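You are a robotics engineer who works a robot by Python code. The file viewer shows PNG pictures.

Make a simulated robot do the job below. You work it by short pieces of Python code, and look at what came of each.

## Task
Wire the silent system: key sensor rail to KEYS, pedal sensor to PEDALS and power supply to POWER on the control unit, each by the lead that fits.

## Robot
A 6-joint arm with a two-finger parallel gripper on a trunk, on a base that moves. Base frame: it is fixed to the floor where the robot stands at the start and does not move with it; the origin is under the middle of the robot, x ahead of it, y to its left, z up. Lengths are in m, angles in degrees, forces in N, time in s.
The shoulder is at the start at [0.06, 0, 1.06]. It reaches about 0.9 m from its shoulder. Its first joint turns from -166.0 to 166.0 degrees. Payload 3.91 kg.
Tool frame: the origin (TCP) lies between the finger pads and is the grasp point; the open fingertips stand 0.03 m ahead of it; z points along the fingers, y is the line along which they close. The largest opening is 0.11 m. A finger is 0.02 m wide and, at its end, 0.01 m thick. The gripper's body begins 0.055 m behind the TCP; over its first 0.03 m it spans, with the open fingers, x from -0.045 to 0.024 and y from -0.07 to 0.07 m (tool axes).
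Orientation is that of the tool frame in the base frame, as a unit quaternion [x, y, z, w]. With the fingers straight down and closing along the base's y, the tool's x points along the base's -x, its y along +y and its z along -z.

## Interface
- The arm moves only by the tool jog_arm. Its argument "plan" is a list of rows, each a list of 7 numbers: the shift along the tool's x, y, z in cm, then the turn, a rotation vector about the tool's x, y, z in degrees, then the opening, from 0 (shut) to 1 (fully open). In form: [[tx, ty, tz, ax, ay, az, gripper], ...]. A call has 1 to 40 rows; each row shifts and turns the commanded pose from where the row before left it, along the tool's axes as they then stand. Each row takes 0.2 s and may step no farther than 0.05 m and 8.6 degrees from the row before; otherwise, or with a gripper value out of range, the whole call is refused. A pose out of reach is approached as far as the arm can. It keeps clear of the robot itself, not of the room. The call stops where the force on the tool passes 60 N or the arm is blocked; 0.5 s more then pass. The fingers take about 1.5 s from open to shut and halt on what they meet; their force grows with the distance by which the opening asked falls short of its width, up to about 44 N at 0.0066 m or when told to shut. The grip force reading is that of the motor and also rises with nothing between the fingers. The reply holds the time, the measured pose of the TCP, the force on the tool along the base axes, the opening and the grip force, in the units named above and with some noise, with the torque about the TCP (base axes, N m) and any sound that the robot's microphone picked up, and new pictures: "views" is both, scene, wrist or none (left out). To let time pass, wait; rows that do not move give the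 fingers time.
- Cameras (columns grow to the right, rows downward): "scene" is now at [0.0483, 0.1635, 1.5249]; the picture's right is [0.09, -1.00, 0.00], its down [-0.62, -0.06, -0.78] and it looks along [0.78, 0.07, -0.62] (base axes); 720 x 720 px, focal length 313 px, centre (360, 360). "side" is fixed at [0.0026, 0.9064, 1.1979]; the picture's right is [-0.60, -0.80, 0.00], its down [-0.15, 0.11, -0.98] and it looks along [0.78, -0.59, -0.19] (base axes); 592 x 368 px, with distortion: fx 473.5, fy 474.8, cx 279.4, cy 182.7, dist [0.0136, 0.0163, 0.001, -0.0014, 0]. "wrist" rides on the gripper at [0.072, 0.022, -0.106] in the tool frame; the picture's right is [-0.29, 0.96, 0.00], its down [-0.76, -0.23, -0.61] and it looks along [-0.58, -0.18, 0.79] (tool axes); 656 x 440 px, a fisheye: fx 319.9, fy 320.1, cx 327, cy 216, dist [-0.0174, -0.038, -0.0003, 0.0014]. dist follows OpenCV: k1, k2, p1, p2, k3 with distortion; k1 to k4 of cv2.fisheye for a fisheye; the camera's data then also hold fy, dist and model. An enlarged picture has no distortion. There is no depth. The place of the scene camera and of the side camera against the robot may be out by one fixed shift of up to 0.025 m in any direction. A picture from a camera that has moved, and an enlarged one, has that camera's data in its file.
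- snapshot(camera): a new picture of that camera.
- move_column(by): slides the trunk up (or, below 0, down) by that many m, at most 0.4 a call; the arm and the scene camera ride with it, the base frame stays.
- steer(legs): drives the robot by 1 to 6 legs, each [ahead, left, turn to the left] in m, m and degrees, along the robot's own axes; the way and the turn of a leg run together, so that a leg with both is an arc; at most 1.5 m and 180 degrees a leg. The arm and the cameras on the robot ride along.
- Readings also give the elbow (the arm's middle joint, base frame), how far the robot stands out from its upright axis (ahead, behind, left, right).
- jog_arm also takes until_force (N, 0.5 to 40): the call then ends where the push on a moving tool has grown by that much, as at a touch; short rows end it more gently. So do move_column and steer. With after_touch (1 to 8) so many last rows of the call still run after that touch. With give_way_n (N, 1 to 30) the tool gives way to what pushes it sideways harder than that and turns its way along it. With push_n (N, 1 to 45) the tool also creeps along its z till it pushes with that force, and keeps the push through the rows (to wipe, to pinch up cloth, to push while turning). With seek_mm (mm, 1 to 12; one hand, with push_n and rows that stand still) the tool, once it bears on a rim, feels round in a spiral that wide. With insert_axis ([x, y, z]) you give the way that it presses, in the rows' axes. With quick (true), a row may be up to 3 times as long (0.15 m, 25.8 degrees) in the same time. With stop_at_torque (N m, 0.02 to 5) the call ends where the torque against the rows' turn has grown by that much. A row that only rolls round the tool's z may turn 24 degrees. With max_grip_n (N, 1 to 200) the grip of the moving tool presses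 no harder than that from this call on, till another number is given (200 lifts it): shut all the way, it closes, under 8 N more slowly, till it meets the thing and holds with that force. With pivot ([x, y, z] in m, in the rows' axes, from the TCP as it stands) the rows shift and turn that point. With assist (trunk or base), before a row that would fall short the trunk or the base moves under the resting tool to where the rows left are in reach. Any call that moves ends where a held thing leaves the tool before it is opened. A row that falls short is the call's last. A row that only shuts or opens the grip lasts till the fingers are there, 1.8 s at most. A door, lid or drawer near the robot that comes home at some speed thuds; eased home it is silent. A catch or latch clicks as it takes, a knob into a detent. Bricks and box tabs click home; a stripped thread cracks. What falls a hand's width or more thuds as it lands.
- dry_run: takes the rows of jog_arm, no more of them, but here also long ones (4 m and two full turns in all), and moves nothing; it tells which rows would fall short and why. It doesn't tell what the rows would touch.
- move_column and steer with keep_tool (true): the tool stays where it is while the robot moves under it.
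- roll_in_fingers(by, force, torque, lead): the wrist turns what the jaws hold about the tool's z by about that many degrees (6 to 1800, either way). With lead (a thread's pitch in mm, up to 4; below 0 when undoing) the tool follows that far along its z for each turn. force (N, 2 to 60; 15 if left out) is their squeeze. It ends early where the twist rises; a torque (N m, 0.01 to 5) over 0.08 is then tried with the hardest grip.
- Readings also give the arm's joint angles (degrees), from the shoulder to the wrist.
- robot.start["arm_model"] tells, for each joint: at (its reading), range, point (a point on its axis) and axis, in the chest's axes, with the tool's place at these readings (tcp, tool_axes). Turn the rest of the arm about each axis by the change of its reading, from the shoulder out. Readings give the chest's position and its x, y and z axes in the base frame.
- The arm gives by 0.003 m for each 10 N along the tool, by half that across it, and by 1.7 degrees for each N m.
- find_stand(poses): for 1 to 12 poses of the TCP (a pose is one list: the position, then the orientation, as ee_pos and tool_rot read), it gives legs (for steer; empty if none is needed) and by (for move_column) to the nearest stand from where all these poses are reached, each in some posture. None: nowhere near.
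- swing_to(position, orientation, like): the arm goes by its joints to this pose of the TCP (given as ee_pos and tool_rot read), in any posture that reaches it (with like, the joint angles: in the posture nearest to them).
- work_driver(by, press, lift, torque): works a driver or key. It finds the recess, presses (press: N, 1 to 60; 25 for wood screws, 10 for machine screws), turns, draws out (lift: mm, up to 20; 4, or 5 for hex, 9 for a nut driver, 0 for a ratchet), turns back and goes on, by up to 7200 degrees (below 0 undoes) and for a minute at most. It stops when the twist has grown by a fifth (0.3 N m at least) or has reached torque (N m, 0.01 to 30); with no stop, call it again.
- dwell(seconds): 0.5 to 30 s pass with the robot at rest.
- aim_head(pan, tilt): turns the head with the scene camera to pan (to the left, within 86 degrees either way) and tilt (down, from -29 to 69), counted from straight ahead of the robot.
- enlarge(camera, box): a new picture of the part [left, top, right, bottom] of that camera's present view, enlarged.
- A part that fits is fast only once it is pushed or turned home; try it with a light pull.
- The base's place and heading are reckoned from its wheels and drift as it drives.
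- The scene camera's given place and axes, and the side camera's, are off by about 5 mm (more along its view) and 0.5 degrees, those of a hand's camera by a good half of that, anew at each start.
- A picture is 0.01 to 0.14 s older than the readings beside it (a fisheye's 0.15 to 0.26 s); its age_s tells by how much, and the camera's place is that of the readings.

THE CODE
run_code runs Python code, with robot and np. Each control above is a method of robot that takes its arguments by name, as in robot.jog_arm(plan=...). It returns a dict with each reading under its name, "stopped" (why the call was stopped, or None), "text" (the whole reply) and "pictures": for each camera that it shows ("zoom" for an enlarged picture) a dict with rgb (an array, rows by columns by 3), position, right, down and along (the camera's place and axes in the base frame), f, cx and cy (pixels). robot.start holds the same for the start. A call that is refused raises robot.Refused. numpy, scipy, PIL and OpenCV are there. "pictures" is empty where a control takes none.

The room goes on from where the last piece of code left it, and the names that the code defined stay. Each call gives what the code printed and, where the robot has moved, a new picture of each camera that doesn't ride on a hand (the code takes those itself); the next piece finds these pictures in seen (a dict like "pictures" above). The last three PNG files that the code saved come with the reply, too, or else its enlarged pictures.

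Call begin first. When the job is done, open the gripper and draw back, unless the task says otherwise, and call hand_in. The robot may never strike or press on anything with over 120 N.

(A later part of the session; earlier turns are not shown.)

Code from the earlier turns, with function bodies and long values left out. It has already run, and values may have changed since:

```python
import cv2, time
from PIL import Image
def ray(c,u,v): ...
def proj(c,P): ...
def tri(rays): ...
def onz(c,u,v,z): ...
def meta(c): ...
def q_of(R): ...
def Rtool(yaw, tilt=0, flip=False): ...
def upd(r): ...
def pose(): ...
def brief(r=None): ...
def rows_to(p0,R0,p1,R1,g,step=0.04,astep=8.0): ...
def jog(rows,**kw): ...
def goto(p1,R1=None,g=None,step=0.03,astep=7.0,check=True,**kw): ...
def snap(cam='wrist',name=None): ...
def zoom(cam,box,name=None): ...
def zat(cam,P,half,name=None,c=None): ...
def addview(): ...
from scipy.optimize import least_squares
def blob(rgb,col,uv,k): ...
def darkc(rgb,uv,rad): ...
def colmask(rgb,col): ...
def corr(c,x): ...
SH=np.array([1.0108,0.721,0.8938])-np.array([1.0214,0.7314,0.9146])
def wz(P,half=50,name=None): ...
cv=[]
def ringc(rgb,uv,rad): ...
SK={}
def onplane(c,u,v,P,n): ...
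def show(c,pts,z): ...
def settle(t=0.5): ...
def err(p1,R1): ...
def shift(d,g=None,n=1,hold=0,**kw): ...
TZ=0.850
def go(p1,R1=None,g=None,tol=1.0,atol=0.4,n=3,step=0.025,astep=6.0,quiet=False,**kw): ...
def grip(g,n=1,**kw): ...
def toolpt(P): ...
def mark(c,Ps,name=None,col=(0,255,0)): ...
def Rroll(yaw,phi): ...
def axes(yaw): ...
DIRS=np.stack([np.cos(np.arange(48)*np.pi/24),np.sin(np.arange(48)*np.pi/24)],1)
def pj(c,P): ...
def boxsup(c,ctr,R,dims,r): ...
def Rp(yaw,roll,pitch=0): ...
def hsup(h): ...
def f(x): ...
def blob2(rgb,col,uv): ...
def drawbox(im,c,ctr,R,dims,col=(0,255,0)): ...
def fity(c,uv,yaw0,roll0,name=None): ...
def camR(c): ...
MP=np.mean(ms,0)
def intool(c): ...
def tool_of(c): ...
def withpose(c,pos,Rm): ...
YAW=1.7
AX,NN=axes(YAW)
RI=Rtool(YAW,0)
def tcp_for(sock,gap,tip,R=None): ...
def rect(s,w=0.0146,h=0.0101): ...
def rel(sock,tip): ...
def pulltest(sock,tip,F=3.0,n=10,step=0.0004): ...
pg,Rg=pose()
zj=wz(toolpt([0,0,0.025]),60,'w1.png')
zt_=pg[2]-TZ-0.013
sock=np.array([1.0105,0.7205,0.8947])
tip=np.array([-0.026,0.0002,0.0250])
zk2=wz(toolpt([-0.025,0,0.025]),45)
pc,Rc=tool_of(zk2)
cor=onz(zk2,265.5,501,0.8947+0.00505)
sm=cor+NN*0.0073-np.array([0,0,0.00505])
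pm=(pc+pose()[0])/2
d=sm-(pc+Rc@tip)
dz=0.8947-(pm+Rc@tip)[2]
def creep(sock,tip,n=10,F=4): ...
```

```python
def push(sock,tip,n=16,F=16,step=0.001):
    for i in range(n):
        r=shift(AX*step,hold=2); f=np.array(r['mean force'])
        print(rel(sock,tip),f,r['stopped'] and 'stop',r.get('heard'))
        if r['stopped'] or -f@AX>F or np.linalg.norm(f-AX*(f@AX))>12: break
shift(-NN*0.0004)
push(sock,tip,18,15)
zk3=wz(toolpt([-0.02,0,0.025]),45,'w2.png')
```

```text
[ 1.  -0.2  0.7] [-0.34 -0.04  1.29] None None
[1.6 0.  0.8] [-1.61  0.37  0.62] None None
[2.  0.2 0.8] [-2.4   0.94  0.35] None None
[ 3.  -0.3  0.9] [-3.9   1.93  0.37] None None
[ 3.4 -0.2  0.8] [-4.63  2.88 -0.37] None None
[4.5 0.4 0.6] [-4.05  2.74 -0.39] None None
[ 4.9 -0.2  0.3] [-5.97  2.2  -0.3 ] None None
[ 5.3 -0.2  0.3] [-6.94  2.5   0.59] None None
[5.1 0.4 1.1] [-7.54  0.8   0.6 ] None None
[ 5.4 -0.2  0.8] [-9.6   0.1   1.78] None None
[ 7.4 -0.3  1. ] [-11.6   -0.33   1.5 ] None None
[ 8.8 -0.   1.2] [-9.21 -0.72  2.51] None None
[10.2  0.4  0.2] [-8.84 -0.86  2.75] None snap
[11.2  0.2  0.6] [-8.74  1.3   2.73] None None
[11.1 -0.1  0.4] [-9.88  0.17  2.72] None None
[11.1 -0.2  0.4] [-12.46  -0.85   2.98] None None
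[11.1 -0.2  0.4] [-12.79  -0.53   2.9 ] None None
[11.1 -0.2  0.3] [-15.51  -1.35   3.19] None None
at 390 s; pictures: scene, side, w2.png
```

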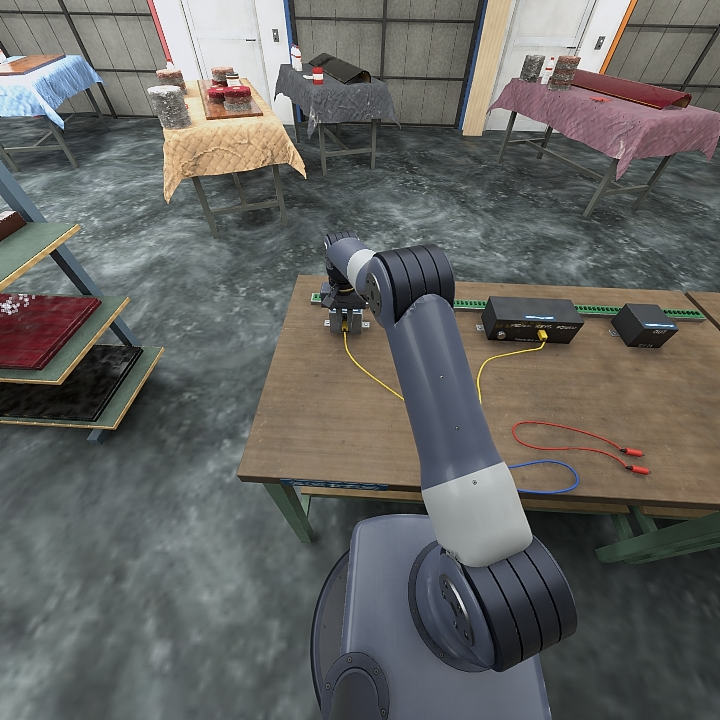

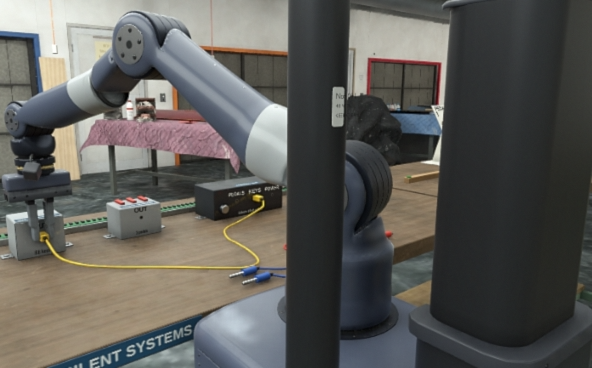

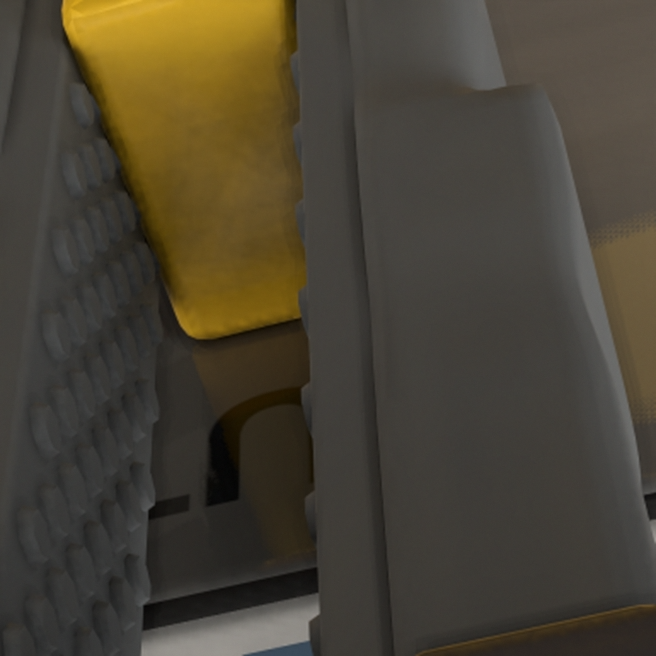

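```python
ok=pulltest(sock,tip,F=2.5,n=14,step=0.0008); print(ok)
shift(AX*0.0012,hold=1); r=grip(0.25,n=3)
go(pose()[0]-AX*0.006+[0,0,0.03],n=1,step=0.006)
go([0.955,0.72,0.965],Rtool(YAW,0),g=0.5,n=1,step=0.01); settle()
zl=wz(sock-AX*0.012,50,'w1.png')
zat('side',sock-SH,25,'s0.png')
```

```text
[11.2 -0.1  0.4] [-12.62  -0.12   0.67] None
[11.1 -0.   0.3] [-12.95  -0.18   1.27] None
[11.2 -0.1  0.4] [-10.67   0.29   2.54] None
[11.3 -0.2  0.5] [-8.41  0.27  2.69] None
[11.2 -0.2  0.5] [-8.6   0.2   2.37] None
[11.1 -0.   0.4] [-4.33 -1.09  2.46] None
[11.1 -0.   0.4] [-3.62 -1.54  2.35] None
[11.1 -0.   0.5] [-0.84 -2.    2.1 ] None
[11.1 -0.1  0.5] [2.53 0.   2.01] None
True
grip 0.0276 0.1 [-0.4, 0.8, 0.0] [0.9961, 0.7199, 0.9195]
at [0.9913 0.72   0.9506] it 0 err [1.2 0.3 1.1] [-0.    0.    0.11] F [-0.2, 0.4, -0.4] w 0.0276 J [-23.8, 60.1, 0.0, 43.9, -0.4, 75.8, 22.0]
at [0.9546 0.7188 0.9634] it 0 err [-0.4 -1.2 -1.6] [ 0.12 -0.23  0.25] F [-0.1, 0.0, 0.5] w 0.0545 J [-25.0, 53.3, 0.0, 54.6, 0.0, 71.8, 23.2]
at 403 s; pictures: scene, side, w1.png, s0.png
```

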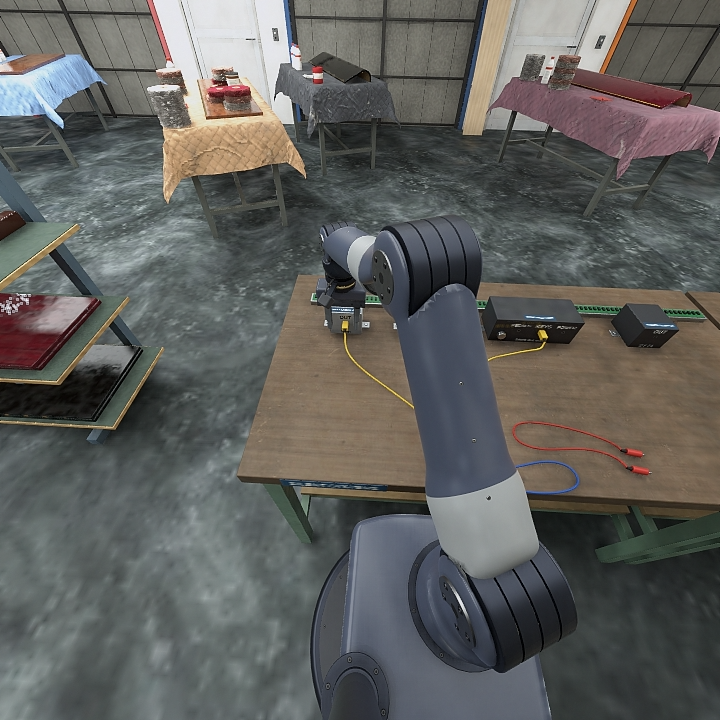

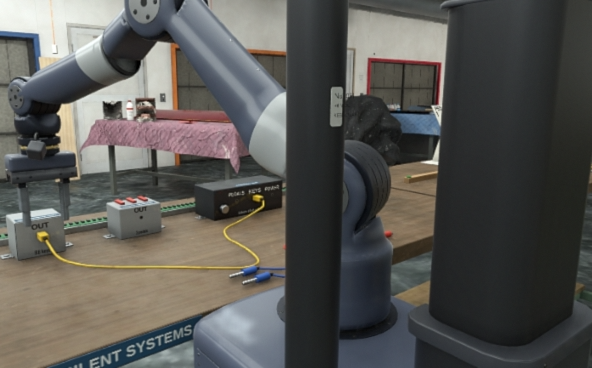

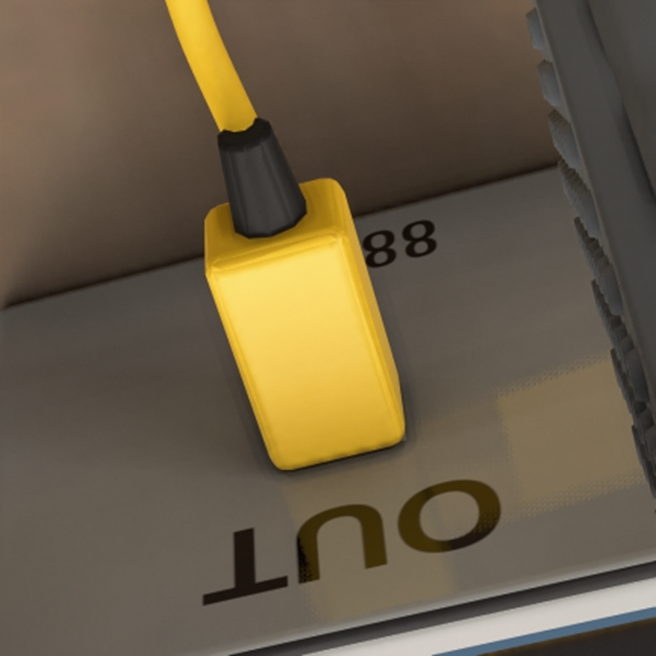

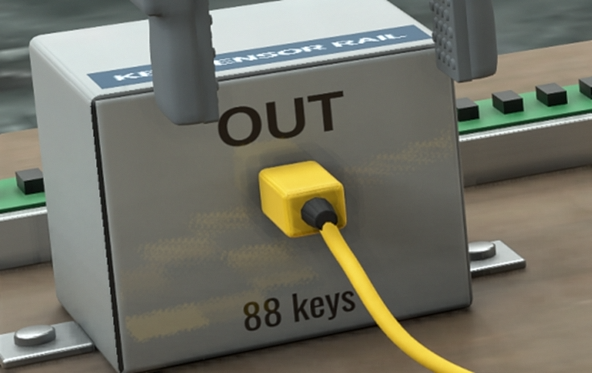

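```python
PO=np.array([1.0168,0.513,0.8947])
pv=[]
go([0.93,0.62,0.99],Rtool(0,0),g=0.8,n=1)
for p,yaw,tilt in [([0.96,0.51,0.965],0,0),([0.95,0.55,0.96],-30,20),([0.95,0.47,0.96],30,15),([0.97,0.513,0.94],1.7,0)]:
    go(p,Rtool(yaw,tilt),n=1); settle(); c=wz(PO,45); c['rd']=pose(); pv.append(c)
Image.fromarray(np.vstack([np.hstack([mark(c,[PO]) for c in pv[:2]]),np.hstack([mark(c,[PO]) for c in pv[2:]])])).save('m.png')
go([0.90,0.50,0.99],Rtool(20,0),g=0.4,n=1)
go([0.68,0.445,0.95],Rtool(90,0),n=1); settle()
snap('wrist','w1.png'); zg=wz([0.665,0.445,0.857],90,'w2.png')
```

```text
at [0.9263 0.6214 0.9903] it 0 err [-3.7  1.4  0.3] [ 0.11  0.23 -0.23] F [-0.5, -0.6, 0.7] w 0.0878 J [-16.5, 42.7, 0.0, 68.8, 0.2, 68.6, 16.7]
at [0.9624 0.5108 0.9668] it 0 err [2.4 0.8 1.8] [ 0.11  0.23 -0.11] F [-0.5, -0.2, 1.6] w 0.0878 J [-4.3, 46.9, 0.0, 66.2, 0.1, 67.2, 4.5]
at [0.9494 0.5497 0.9586] it 0 err [-0.6 -0.3 -1.4] [-0.03 -0.38  0.23] F [-0.6, 0.4, 0.9] w 0.0878 J [-13.7, 40.1, 0.0, 82.4, -19.8, 44.2, 56.2]
at [0.9509 0.4697 0.9606] it 0 err [ 0.9 -0.3  0.6] [-0.33 -0.09  0.13] F [0.0, 0.7, -0.4] w 0.0878 J [3.2, 40.0, 0.0, 81.0, 11.0, 46.9, -40.2]
at [0.9699 0.5132 0.9411] it 0 err [-0.1  0.2  1.1] [ 0.11  0.   -0.32] F [0.3, -0.3, -0.2] w 0.0878 J [-4.3, 49.7, 0.0, 65.7, 0.2, 64.5, 2.9]
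at [0.8996 0.4992 0.9866] it 0 err [-0.4 -0.8 -3.4] [0.21 0.15 0.39] F [0.1, 0.1, 0.4] w 0.0445 J [-3.3, 36.4, 0.0, 80.4, 0.2, 63.3, -17.1]
at [0.6798 0.4438 0.9542] it 0 err [-0.2 -1.2  4.2] [ 0.    0.   -0.32] F [0.3, 1.0, 0.4] w 0.0445 J [5.6, 12.4, 0.0, 123.8, -0.1, 43.8, -95.2]
at 420 s; pictures: scene, side, m.png, w1.png, w2.png
```

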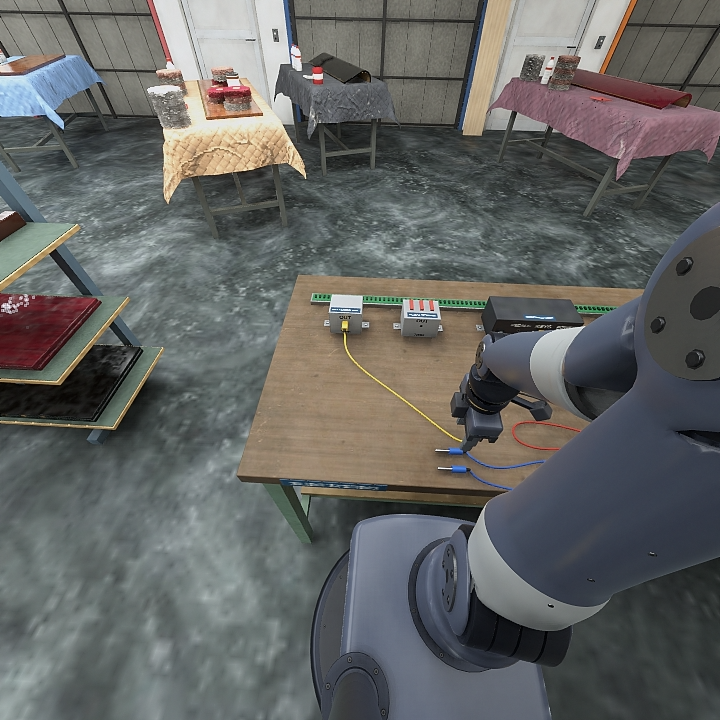

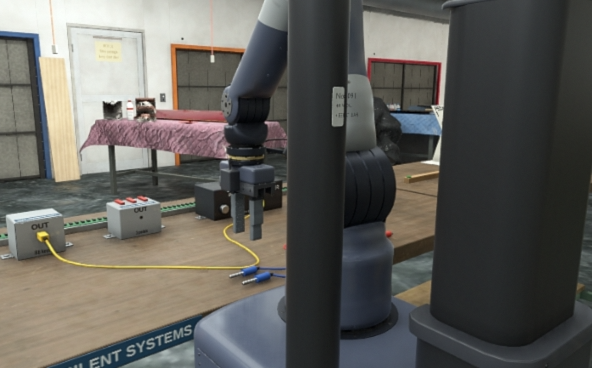

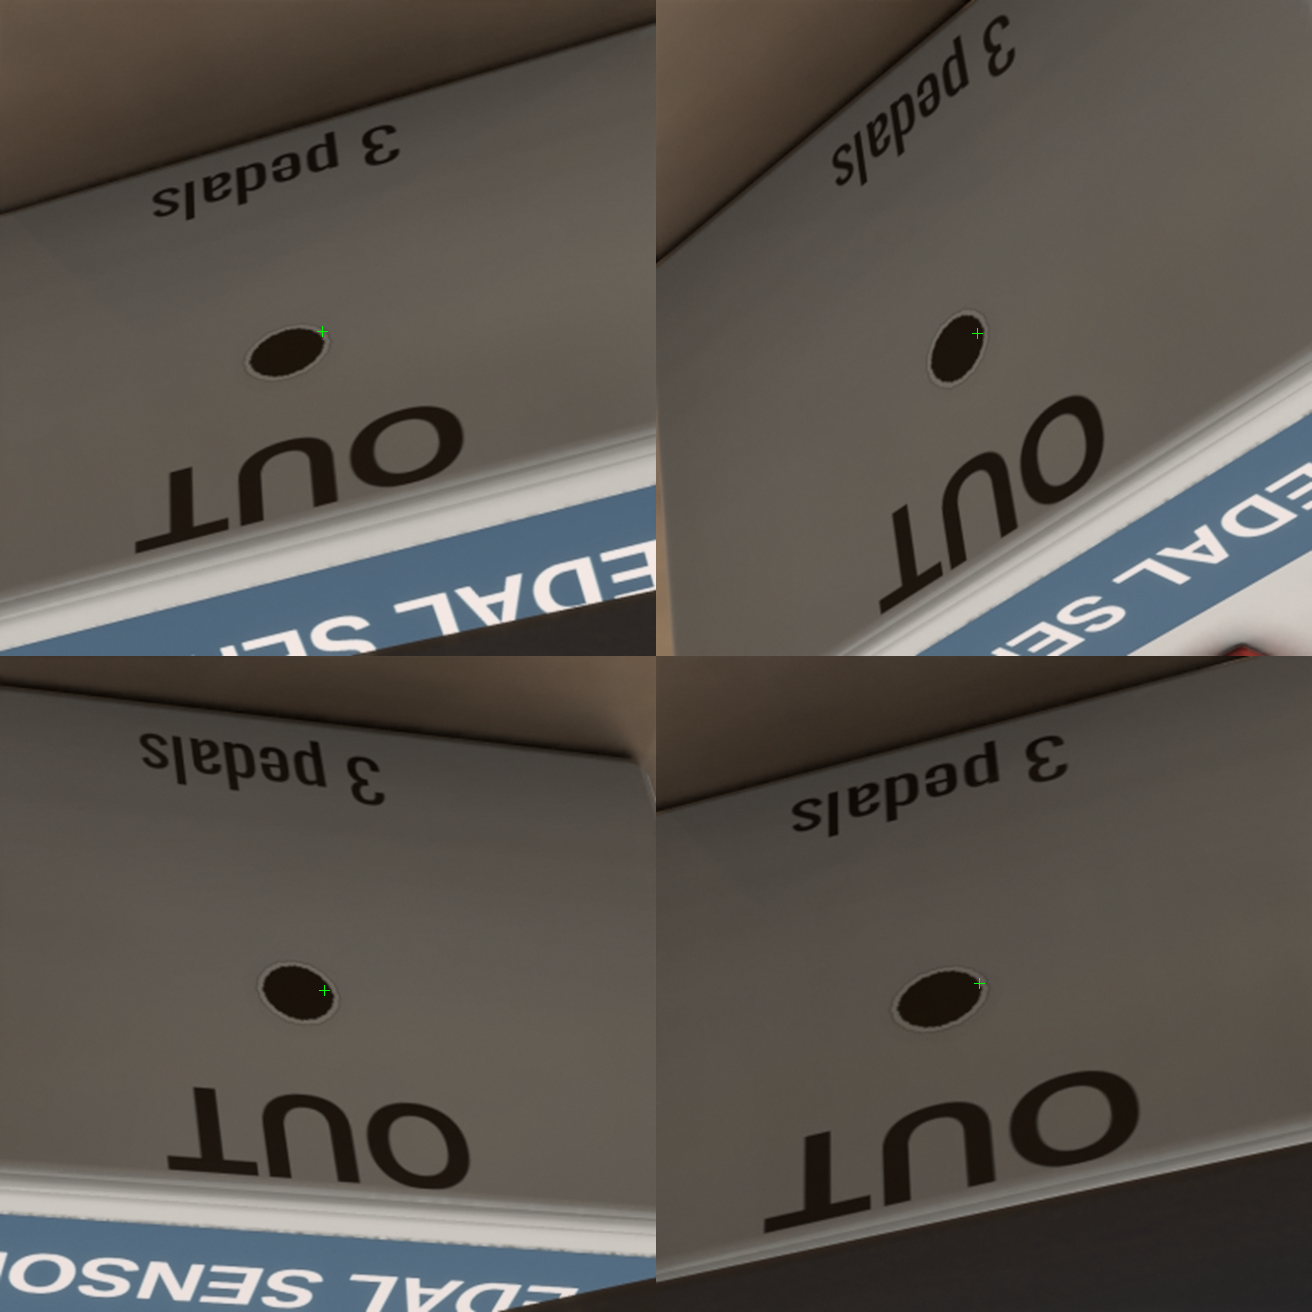

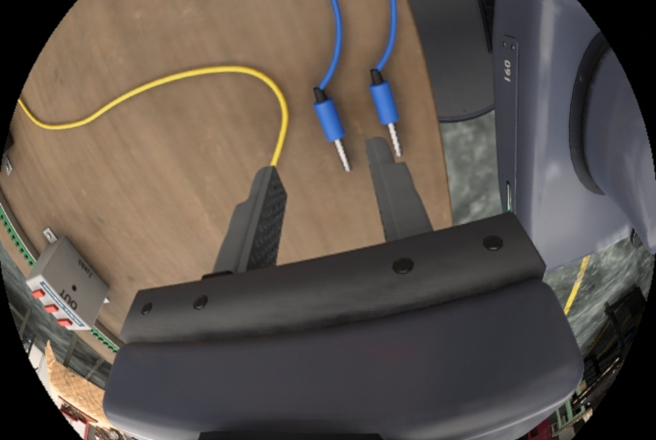

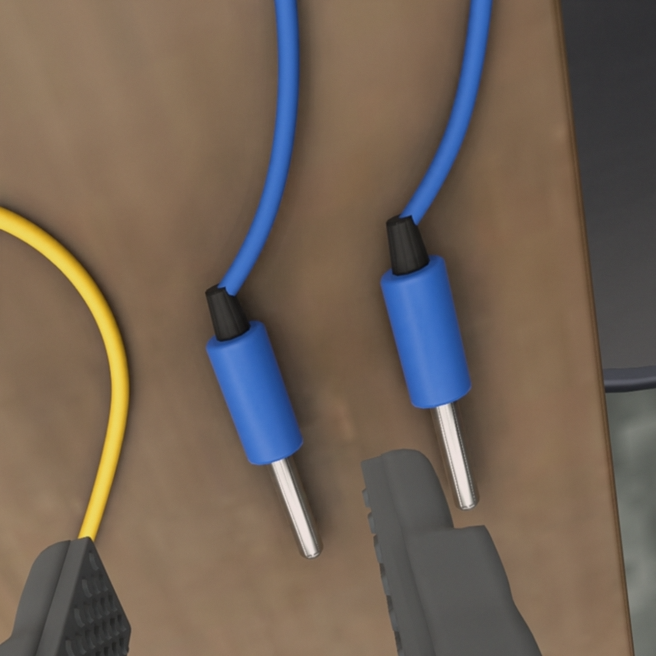

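```python
def avgcam(c):
    p,R=c['rd']; return withpose(c,(c['position']+p+R@MP)/2,camR(c))
def darkell(rgb,uv):
    g=rgb.astype(float).mean(2); t=g[int(uv[1]),int(uv[0])]+25
    n,l=cv2.connectedComponents((g<t).astype(np.uint8)); h=cv2.convexHull(cv2.findNonZero((l==l[int(uv[1]),int(uv[0])]).astype(np.uint8))); M=cv2.moments(h)
    return np.array([M['m10']/M['m00'],M['m01']/M['m00']]),h[:,0]
ms=[darkell(c['rgb'],uv) for c,uv in zip(pv,[(287,352),(301,348),(298,337),(284,343)])]
PO,e=tri([ray(avgcam(c),*m[0]) for c,m in zip(pv,ms)]); print('pedal OUT',PO,e)
def diam(c,h,P):
    Q=np.array([onplane(c,u,v,P,AX) for u,v in h]); return np.ptp(Q@NN)*1000,np.ptp(Q[:,2])*1000
print('hole',diam(pv[3],ms[3][1],PO))
print('PEDALS ring',diam(cv[0],ringc(cv[0]['rgb'],(490,301),26)[1],SK['PEDALS']),'POWER ring',diam(cv[0],ringc(cv[0]['rgb'],(33,426),26)[1],SK['POWER']))
TH=np.arange(40)*np.pi/20
def cylpts(ctr,a,L,r,e=0.001):
    u=np.cross(a,[0,0,1.]);u/=np.linalg.norm(u);w=np.cross(a,u); ring=np.outer(np.cos(TH),u)+np.outer(np.sin(TH),w)
    return np.vstack([ctr+a*s*(L/2-k*e)+ring*(r-(1-k)*e) for s in(-1,1) for k in (0,0.3,1)])
def fitcyl(c,col,uv,yaw0,dims=None,name=None):
    h=hsup(blob2(c['rgb'],col,uv)); p0=onz(c,*uv,TZ+0.007)
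    def m(x):
        L,r=(x[3],x[4]) if dims is None else dims
        return np.array([x[0],x[1],TZ+r]),axes(x[2])[0],L,r
    x0=[p0[0],p0[1],yaw0]+([0.03,0.007] if dims is None else [])
    s=least_squares(lambda x:(pj(c,cylpts(*m(x)))[0]@DIRS.T).max(0)-h,x0,x_scale=[.001,.001,1,.001,.001][:len(x0)],loss='soft_l1')
    ctr,a,L,r=m(s.x); print('cyl',ctr,'yaw',round(s.x[2],1),'L',round(L,4),'r',round(r,4),'rms',round(s.fun.std(),2))
    if name: mark(c,[ctr+a*t for t in (-L/2,0,L/2,L/2+0.015,L/2+0.03)],name)
    return ctr,s.x[2],L,r
b1,by1,BL,BR=fitcyl(zg,'b',(255,390),90); b2,by2,_,_=fitcyl(zg,'b',(425,335),90)
ax,nn=axes(by1); tp=onz(zg,313,554,b1[2]); print('tip',tp,(tp-b1)@ax,(tp-b1)@nn,'pin dia',np.linalg.norm(onz(zg,287,508,b1[2])-onz(zg,308,502,b1[2])))
go([b1[0],b1[1],0.905],Rtool(by1,0),g=0.26,n=2,step=0.01); settle()
zh=wz(b1+ax*0.008,75); b1,by1,_,_=fitcyl(zh,'b',pj(zh,b1)[0][0],by1,name='w1.png')
```

```text
pedal OUT [1.0174 0.5102 0.8944] [1.03, 0.4, 0.47, 0.22]
hole (np.float64(7.559685881190214), np.float64(7.371352136208431))
PEDALS ring (np.float64(9.130619784771726), np.float64(9.056621538588217)) POWER ring (np.float64(7.9277391697309545), np.float64(8.086790055423121))
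cyl [0.6776 0.4443 0.8569] yaw 92.7 L 0.0288 r 0.0069 rms 0.57
cyl [0.6385 0.4425 0.8569] yaw 92.6 L 0.0289 r 0.0069 rms 0.59
tip [0.6755 0.4873 0.8569] 0.04310928358043601 0.00011087604061311944 pin dia 0.005265313711558413
at [0.6788 0.4447 0.9042] it 1 err [ 1.2  0.4 -0.8] [-0.17  0.16  0.08] F [0.3, 0.4, 0.2] w 0.0285 J [5.6, 21.3, 0.0, 126.7, -0.4, 32.1, -98.0]
cyl [0.6774 0.4432 0.8569] yaw 92.9 L 0.029 r 0.0069 rms 0.97
at 423 s; pictures: scene, side, w1.png
```

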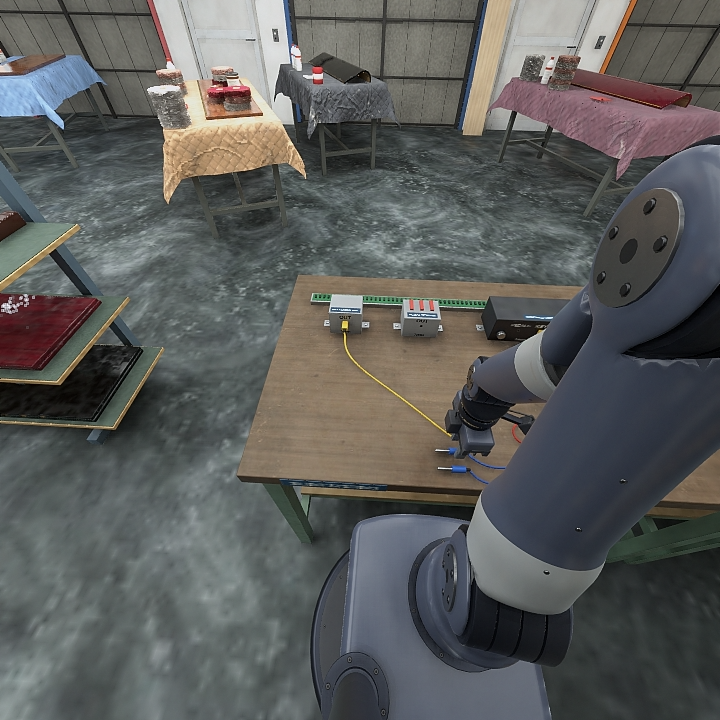

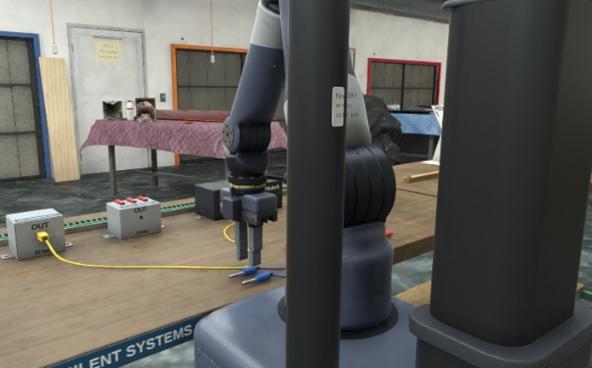

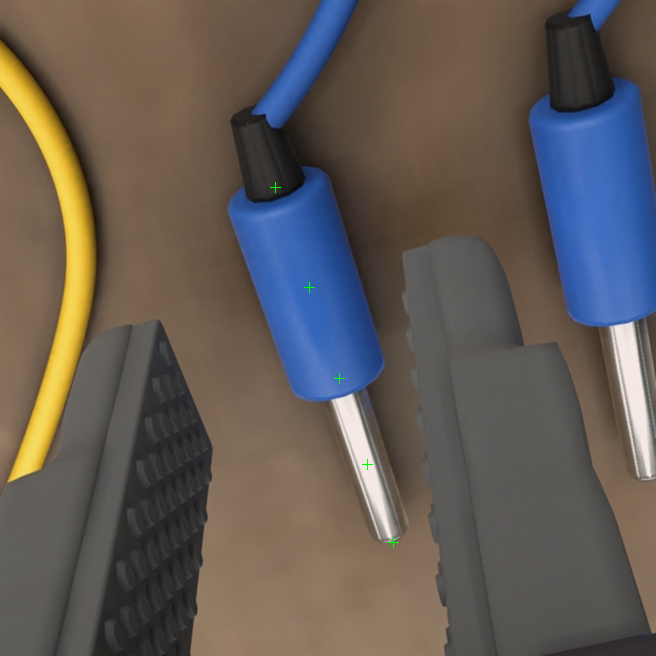

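```python
ax,nn=axes(by1); gp=b1-ax*0.001+np.array([0,0.0004,0])
go([gp[0],gp[1],0.884],Rtool(by1,0),step=0.005,tol=0.9,n=3)
r=shift([0,0,-0.006],n=8,until_force=2.0); print(r['ee_pos']); ztouch=r['ee_pos'][2]
shift([0,0,0.001],hold=1)
r=grip(0.0,max_grip_n=15); r=grip(0.0,n=3,max_grip_n=200); pg,Rg=pose()
go(pg+[0,0,0.04],n=1,step=0.008); settle()
zj=wz(toolpt([-0.012,0,0.024]),75,'w1.png')
zat('side',toolpt([-0.012,0,0.02])-SH,28,'s0.png')
```

```text
at [0.6769 0.4415 0.8839] it 2 err [-0.6 -1.1 -0.1] [ 0.17 -0.16  0.19] F [0.6, -0.6, 0.2] w 0.0285 J [6.3, 25.4, 0.0, 127.3, 0.4, 27.1, -99.7]
STOPPED stopped in row 8: the force on the tool changed by as much as was asked; the commanded pose now lies on the row's line, as far along as the tool got
[0.6777, 0.4437, 0.8797]
grip 0.0129 12.0 [-0.1, 0.7, -0.6] [0.6763, 0.4438, 0.8816]
grip 0.0119 42.5 [0.3, 0.5, 0.1] [0.677, 0.4435, 0.8812]
at [0.6781 0.4435 0.9205] it 0 err [ 1.1  0.  -0.7] [0. 0. 0.] F [0.2, 0.0, -0.5] w 0.0119 J [5.9, 17.9, 0.0, 126.1, 0.0, 36.0, -99.0]
at 433 s; pictures: scene, side, w1.png, s0.png
```

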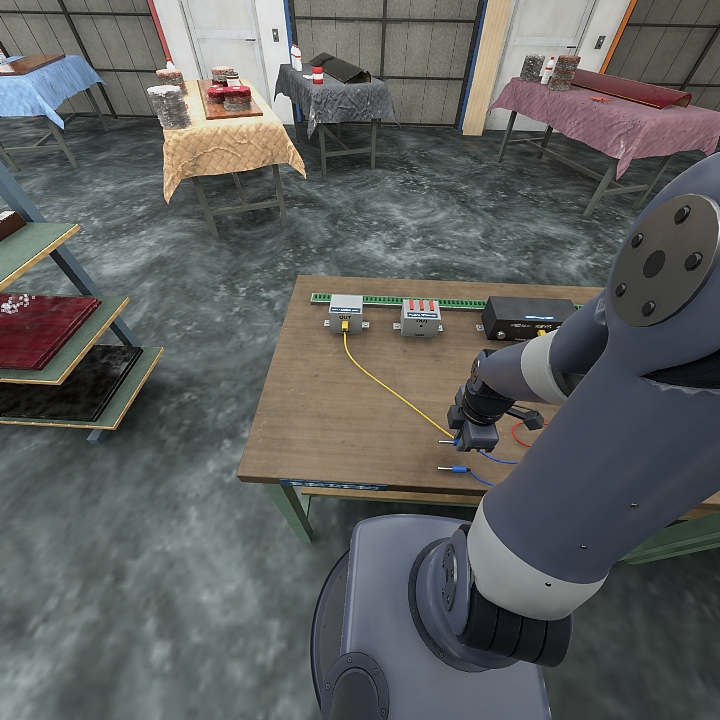

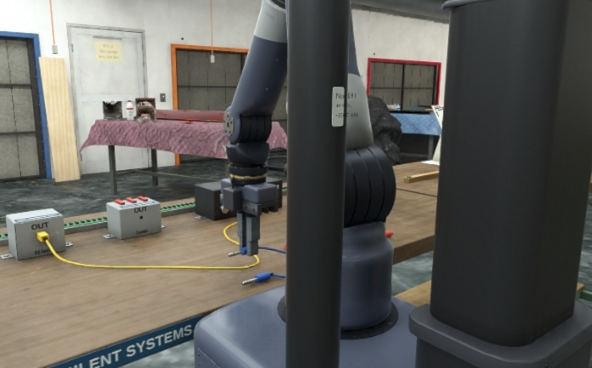

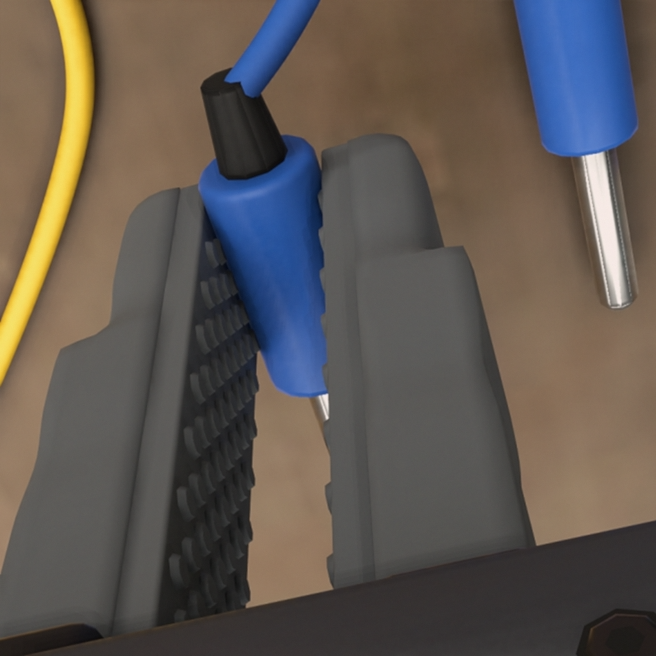

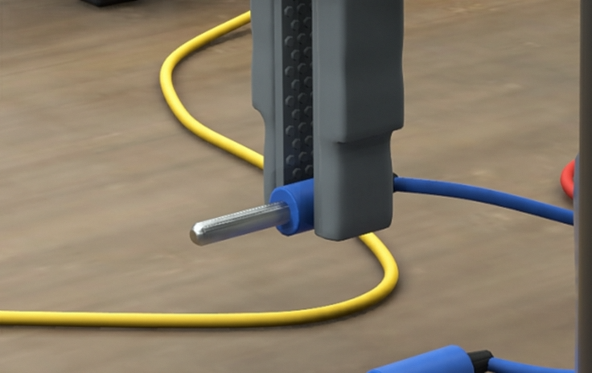

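```python
def tfit(c,col,uv,L,r,z):
    # body position along tool x from its rear and front outline
    t=intool(c); h=blob2(c['rgb'],col,uv); a=np.array([-1.,0,0])
    d=pj(t,np.array([[0,0,z],[-0.01,0,z]]))[0]; d=(d[1]-d[0]); d/=np.linalg.norm(d)
    def f(x):
        q=pj(t,cylpts(np.array([x[0],0,z]),a,L,r))[0]@d; o=h@d
        return [q.min()-o.min(),q.max()-o.max()]
    s=least_squares(f,[0.],x_scale=0.001); print('body centre x',s.x,s.fun); return s.x[0]
zp=pg[2]-TZ-BR; bx=tfit(zj,'b',(270,260),0.029,BR,zp)
tip=np.array([bx-0.0435,0,zp]); print(tip)
zs=zat('side',toolpt([-0.012,0,0.02])-SH,28)
P=np.array([toolpt(q) for q in [tip,[bx-0.0145,0,zp],[-0.01,0.016,0.03],[0.01,0.016,0.03],[-0.01,0.006,0.03]]])-SH
print(pj(zs,P)[0]); mark(zs,P,'s0.png')
sock=SK['PEDALS'].copy(); sock[2]=0.8947
go([0.76,0.36,0.97],Rtool(45,0),n=1,step=0.015,astep=4)
go([0.90,0.26,0.96],RI,n=1,step=0.015,astep=4)
go(tcp_for(sock,0.03,tip),RI,n=1,step=0.01)
go(tcp_for(sock,0.006,tip),RI,n=3,step=0.006,tol=0.8); settle()
zk2=wz(toolpt([-0.03,-0.005,0.025]),85); mark(zk2,[sock,SK['KEYS']],'w2.png')
zat('side',sock-SH,28,'s1.png')
```

```text
body centre x [-0.0008] [-3.8377  4.6024]
[-0.0443  0.      0.0243]
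[[196.2811 231.0134]
 [286.147  207.3307]
 [338.079  238.9414]
 [397.5723 222.5896]
 [315.6749 229.1352]]
at [0.7577 0.3584 0.9709] it 0 err [-2.3 -1.6  0.9] [ 0.15 -0.06 -0.08] F [0.4, 0.1, -0.1] w 0.0119 J [18.4, 22.2, 0.0, 106.4, 0.2, 51.4, -63.4]
at [0.8999 0.2595 0.9611] it 0 err [-0.1 -0.5  1.1] [-0.23  0.34 -0.1 ] F [0.2, 0.1, -0.2] w 0.0119 J [23.6, 44.4, 0.0, 71.5, -0.3, 64.2, -25.1]
at [0.955  0.2457 0.9182] it 0 err [ 1.4  2.7 -0.8] [ 0.   0.  -0.1] F [0.1, 0.1, -0.6] w 0.0119 J [22.8, 55.6, 0.0, 58.9, 0.0, 65.4, -24.4]
at [0.9778 0.2431 0.9199] it 2 err [ 0.2 -0.6  0.9] [ 0.   -0.11 -0.1 ] F [-0.6, 0.2, -0.1] w 0.0119 J [22.2, 58.9, 0.0, 52.1, 0.0, 68.9, -23.8]
at 445 s; pictures: scene, side, s0.png, w2.png, s1.png
```

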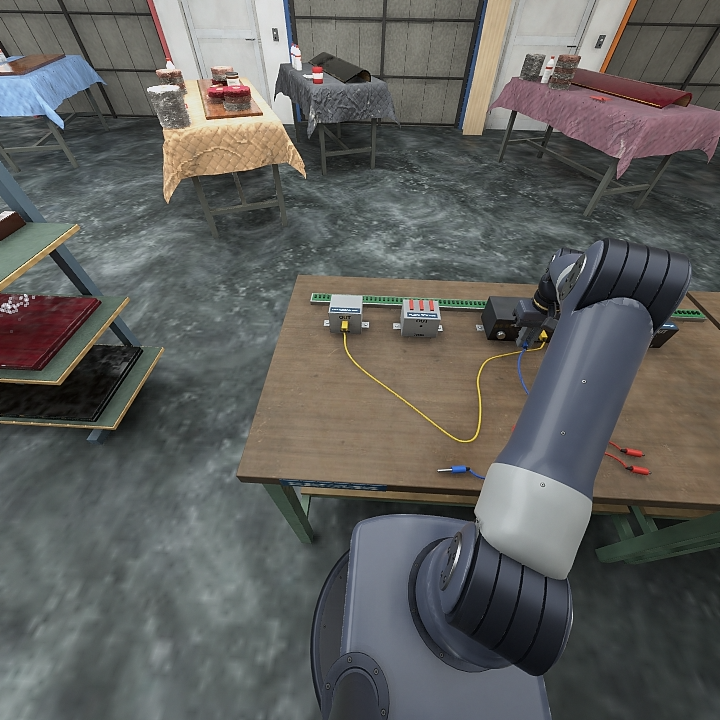

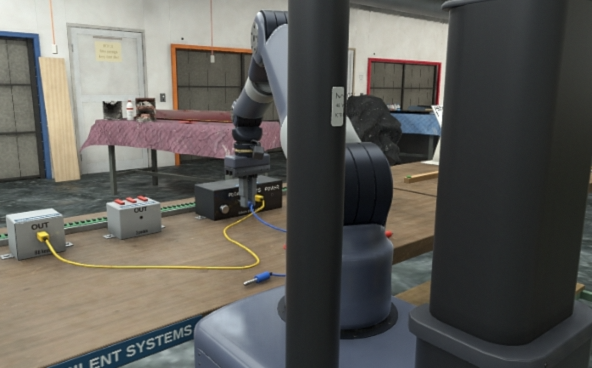

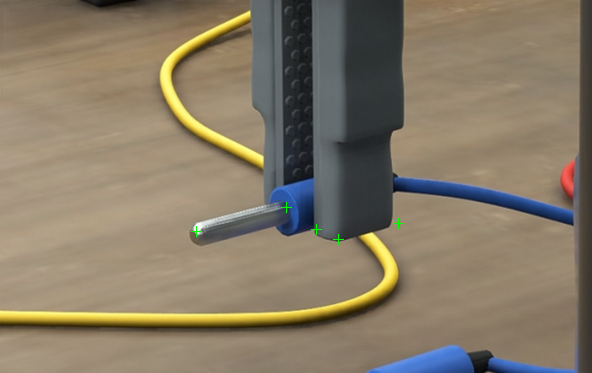

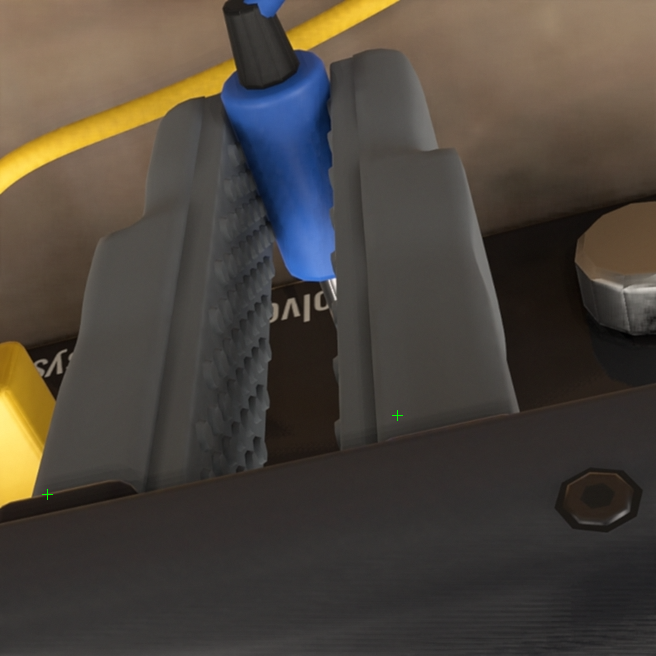

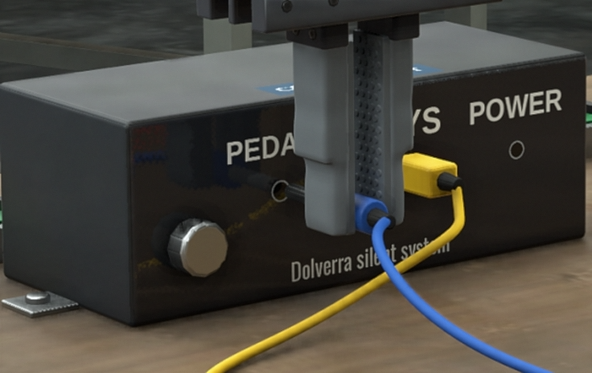

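```python
tip[2]=0.0246
creep(sock,tip,6)
zat('side',sock-SH,16,'s1.png')
zat('scene',sock-SH,22,'a.png')
```

```text
[-3.7 -1.   0.3] [0.08, 0.24, 0.09] None None
[-2.6 -0.9 -0.9] [0.04, 0.48, 0.23] None None
[ 0.3 -1.8 -0.4] [0.36, 0.1, -0.06] None None
[0.5 0.7 0.5] [-1.75, 1.31, -0.58] None None
[ 3.  -0.2 -0.8] [-0.33, 2.27, -1.29] None None
[5.5 0.  0. ] [-0.28, 0.84, -0.46] None None
at 451 s; pictures: scene, side, s1.png, a.png
```

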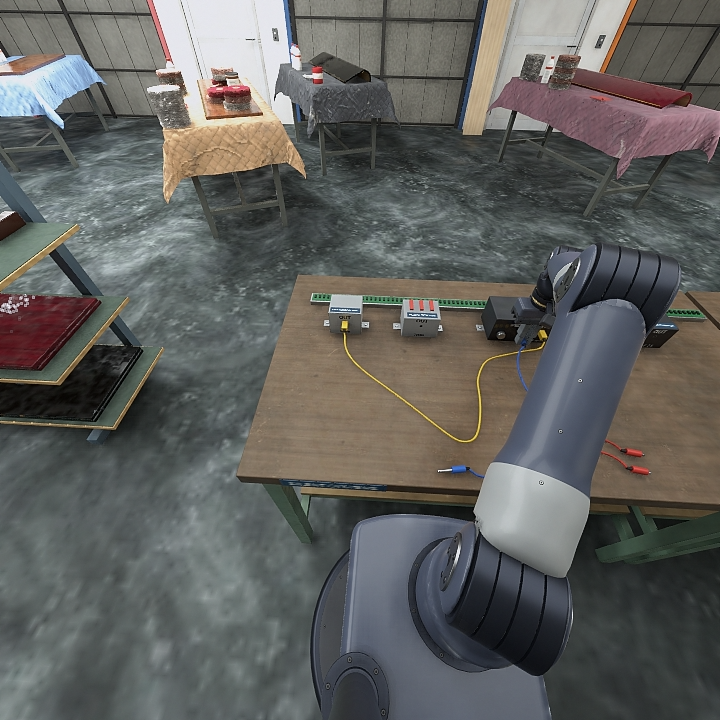

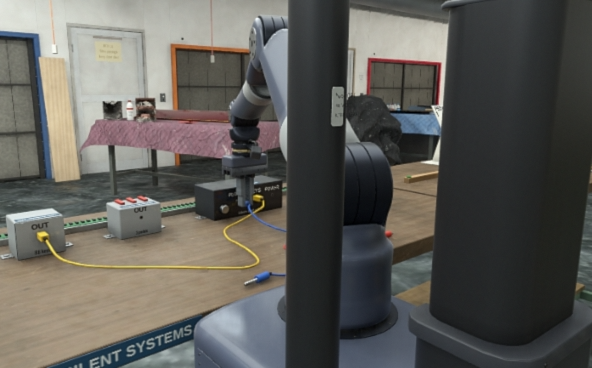

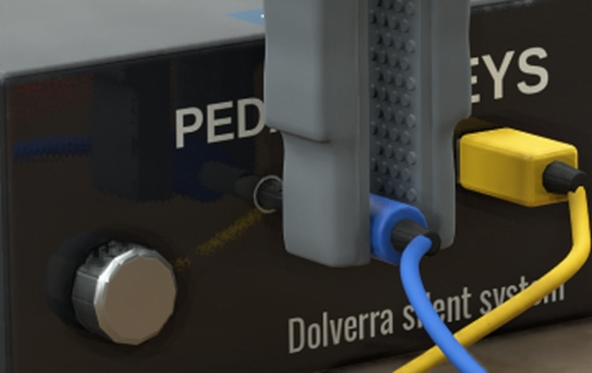

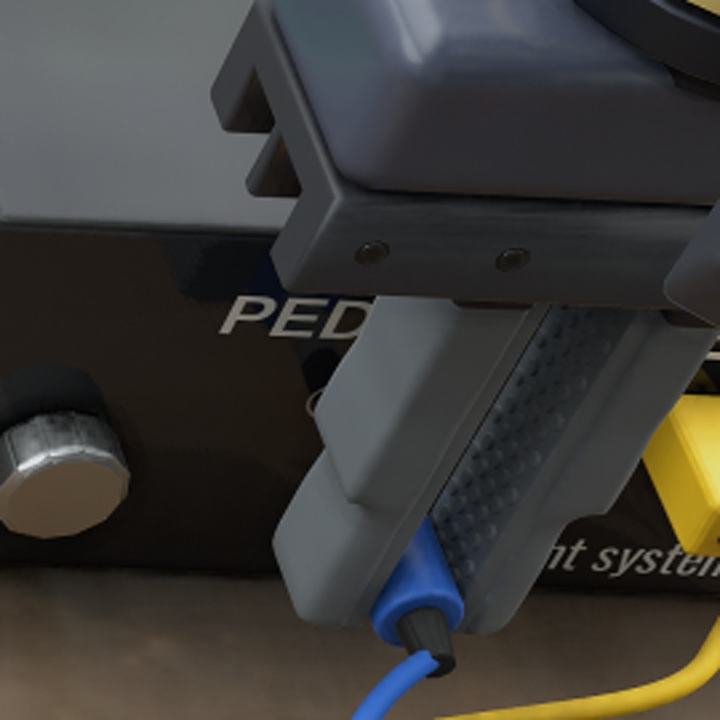

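```python
def push(sock,tip,n=30,F=16,step=0.0015,k=0.0001):
    f=np.zeros(3); snapd=False
    for i in range(n):
        lat=f-AX*(f@AX)
        r=shift(AX*(step if -f@AX<8 else 0.001)+np.clip(lat*k,-0.0005,0.0005),hold=2); f=np.array(r['mean force'])
        print(rel(sock,tip),f,r['wrist_torque'],r['stopped'] and 'stop',r.get('heard'))
        if r.get('heard'): snapd=True
        if r['stopped'] or -f@AX>(F if not snapd else min(F,15)) or np.linalg.norm(f-AX*(f@AX))>12: break
    return snapd
print(push(sock,tip,30,20))
wz(toolpt([-0.015,0,0.025]),50,'w2.png')
zat('side',sock-SH,20,'s1.png')
```

```text
[ 4.7 -0.5 -1.8] [-0.72  2.2  -0.15] [0.0, 0.02, 0.11] None None
[ 7.8  0.5 -1.5] [-0.3   1.32 -0.48] [-0.01, 0.03, 0.05] None None
[ 8.1 -0.3 -1. ] [-1.96  1.05 -0.3 ] [0.03, 0.02, 0.06] None None
[ 9.8  1.3 -0.2] [-3.54  2.79  1.04] [0.08, 0.01, 0.1] None None
[11.9 -0.6 -1. ] [-3.97  1.31 -0.57] [-0.01, 0.08, 0.05] None None
[12.7  0.7 -2.1] [-3.32  0.36 -0.71] [0.01, 0.06, 0.03] None None
[14.2  1.3 -0.1] [-2.73  0.76 -0.71] [0.01, 0.1, 0.02] None None
[15.6  0.2  0.3] [-3.26  2.24 -0.68] [0.04, 0.11, 0.05] None None
[16.   0.3  0.3] [-4.8   0.57 -0.76] [0.0, 0.13, 0.07] None None
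[16.5  0.1 -0.2] [-6.38  0.45 -0.2 ] [-0.01, 0.16, 0.01] None None
[16.1  0.3  0.5] [-8.73  0.37  0.88] [-0.02, 0.15, -0.03] None None
[16.5  0.3  0.6] [-9.72  0.17  0.57] [0.0, 0.17, 0.05] None None
[18.6  0.3 -0.1] [-11.54   0.08   1.07] [0.0, 0.25, 0.02] None None
[21.2 -0.1 -0.6] [-8.73  0.17  1.37] [0.01, 0.18, 0.01] None None
[22.2  0.5 -1.2] [-9.12  0.37  0.22] [-0.01, 0.19, 0.01] None None
[25.   0.6 -0.5] [-8.51 -1.55  0.18] [-0.07, 0.2, -0.05] None None
[24.   0.1 -0.3] [-8.68 -0.37 -0.27] [0.0, 0.2, -0.01] None None
[24.8 -0.7 -0.4] [-9.36  1.25 -0.99] [0.02, 0.28, 0.06] None None
[25.4 -0.8 -0.4] [-9.7   0.54  0.03] [0.02, 0.21, 0.05] None None
[27.   1.2 -0.2] [-8.65 -0.23  0.54] [0.01, 0.18, 0.0] None None
[28.5  2.   0. ] [-9.13  0.08  0.4 ] [0.0, 0.2, 0.01] None snap
[28.8  1.1  0. ] [-8.89 -0.05  0.53] [0.01, 0.2, -0.01] None None
[28.9  1.   0.1] [-9.98 -1.49  0.5 ] [-0.03, 0.2, -0.02] None None
[28.9  1.   0. ] [-12.97  -1.93   0.87] [-0.06, 0.21, -0.01] None None
[28.9  0.9 -0. ] [-18.67   0.28   0.5 ] [0.02, 0.24, 0.01] None None
True
at 469 s; pictures: scene, side, w2.png, s1.png
```

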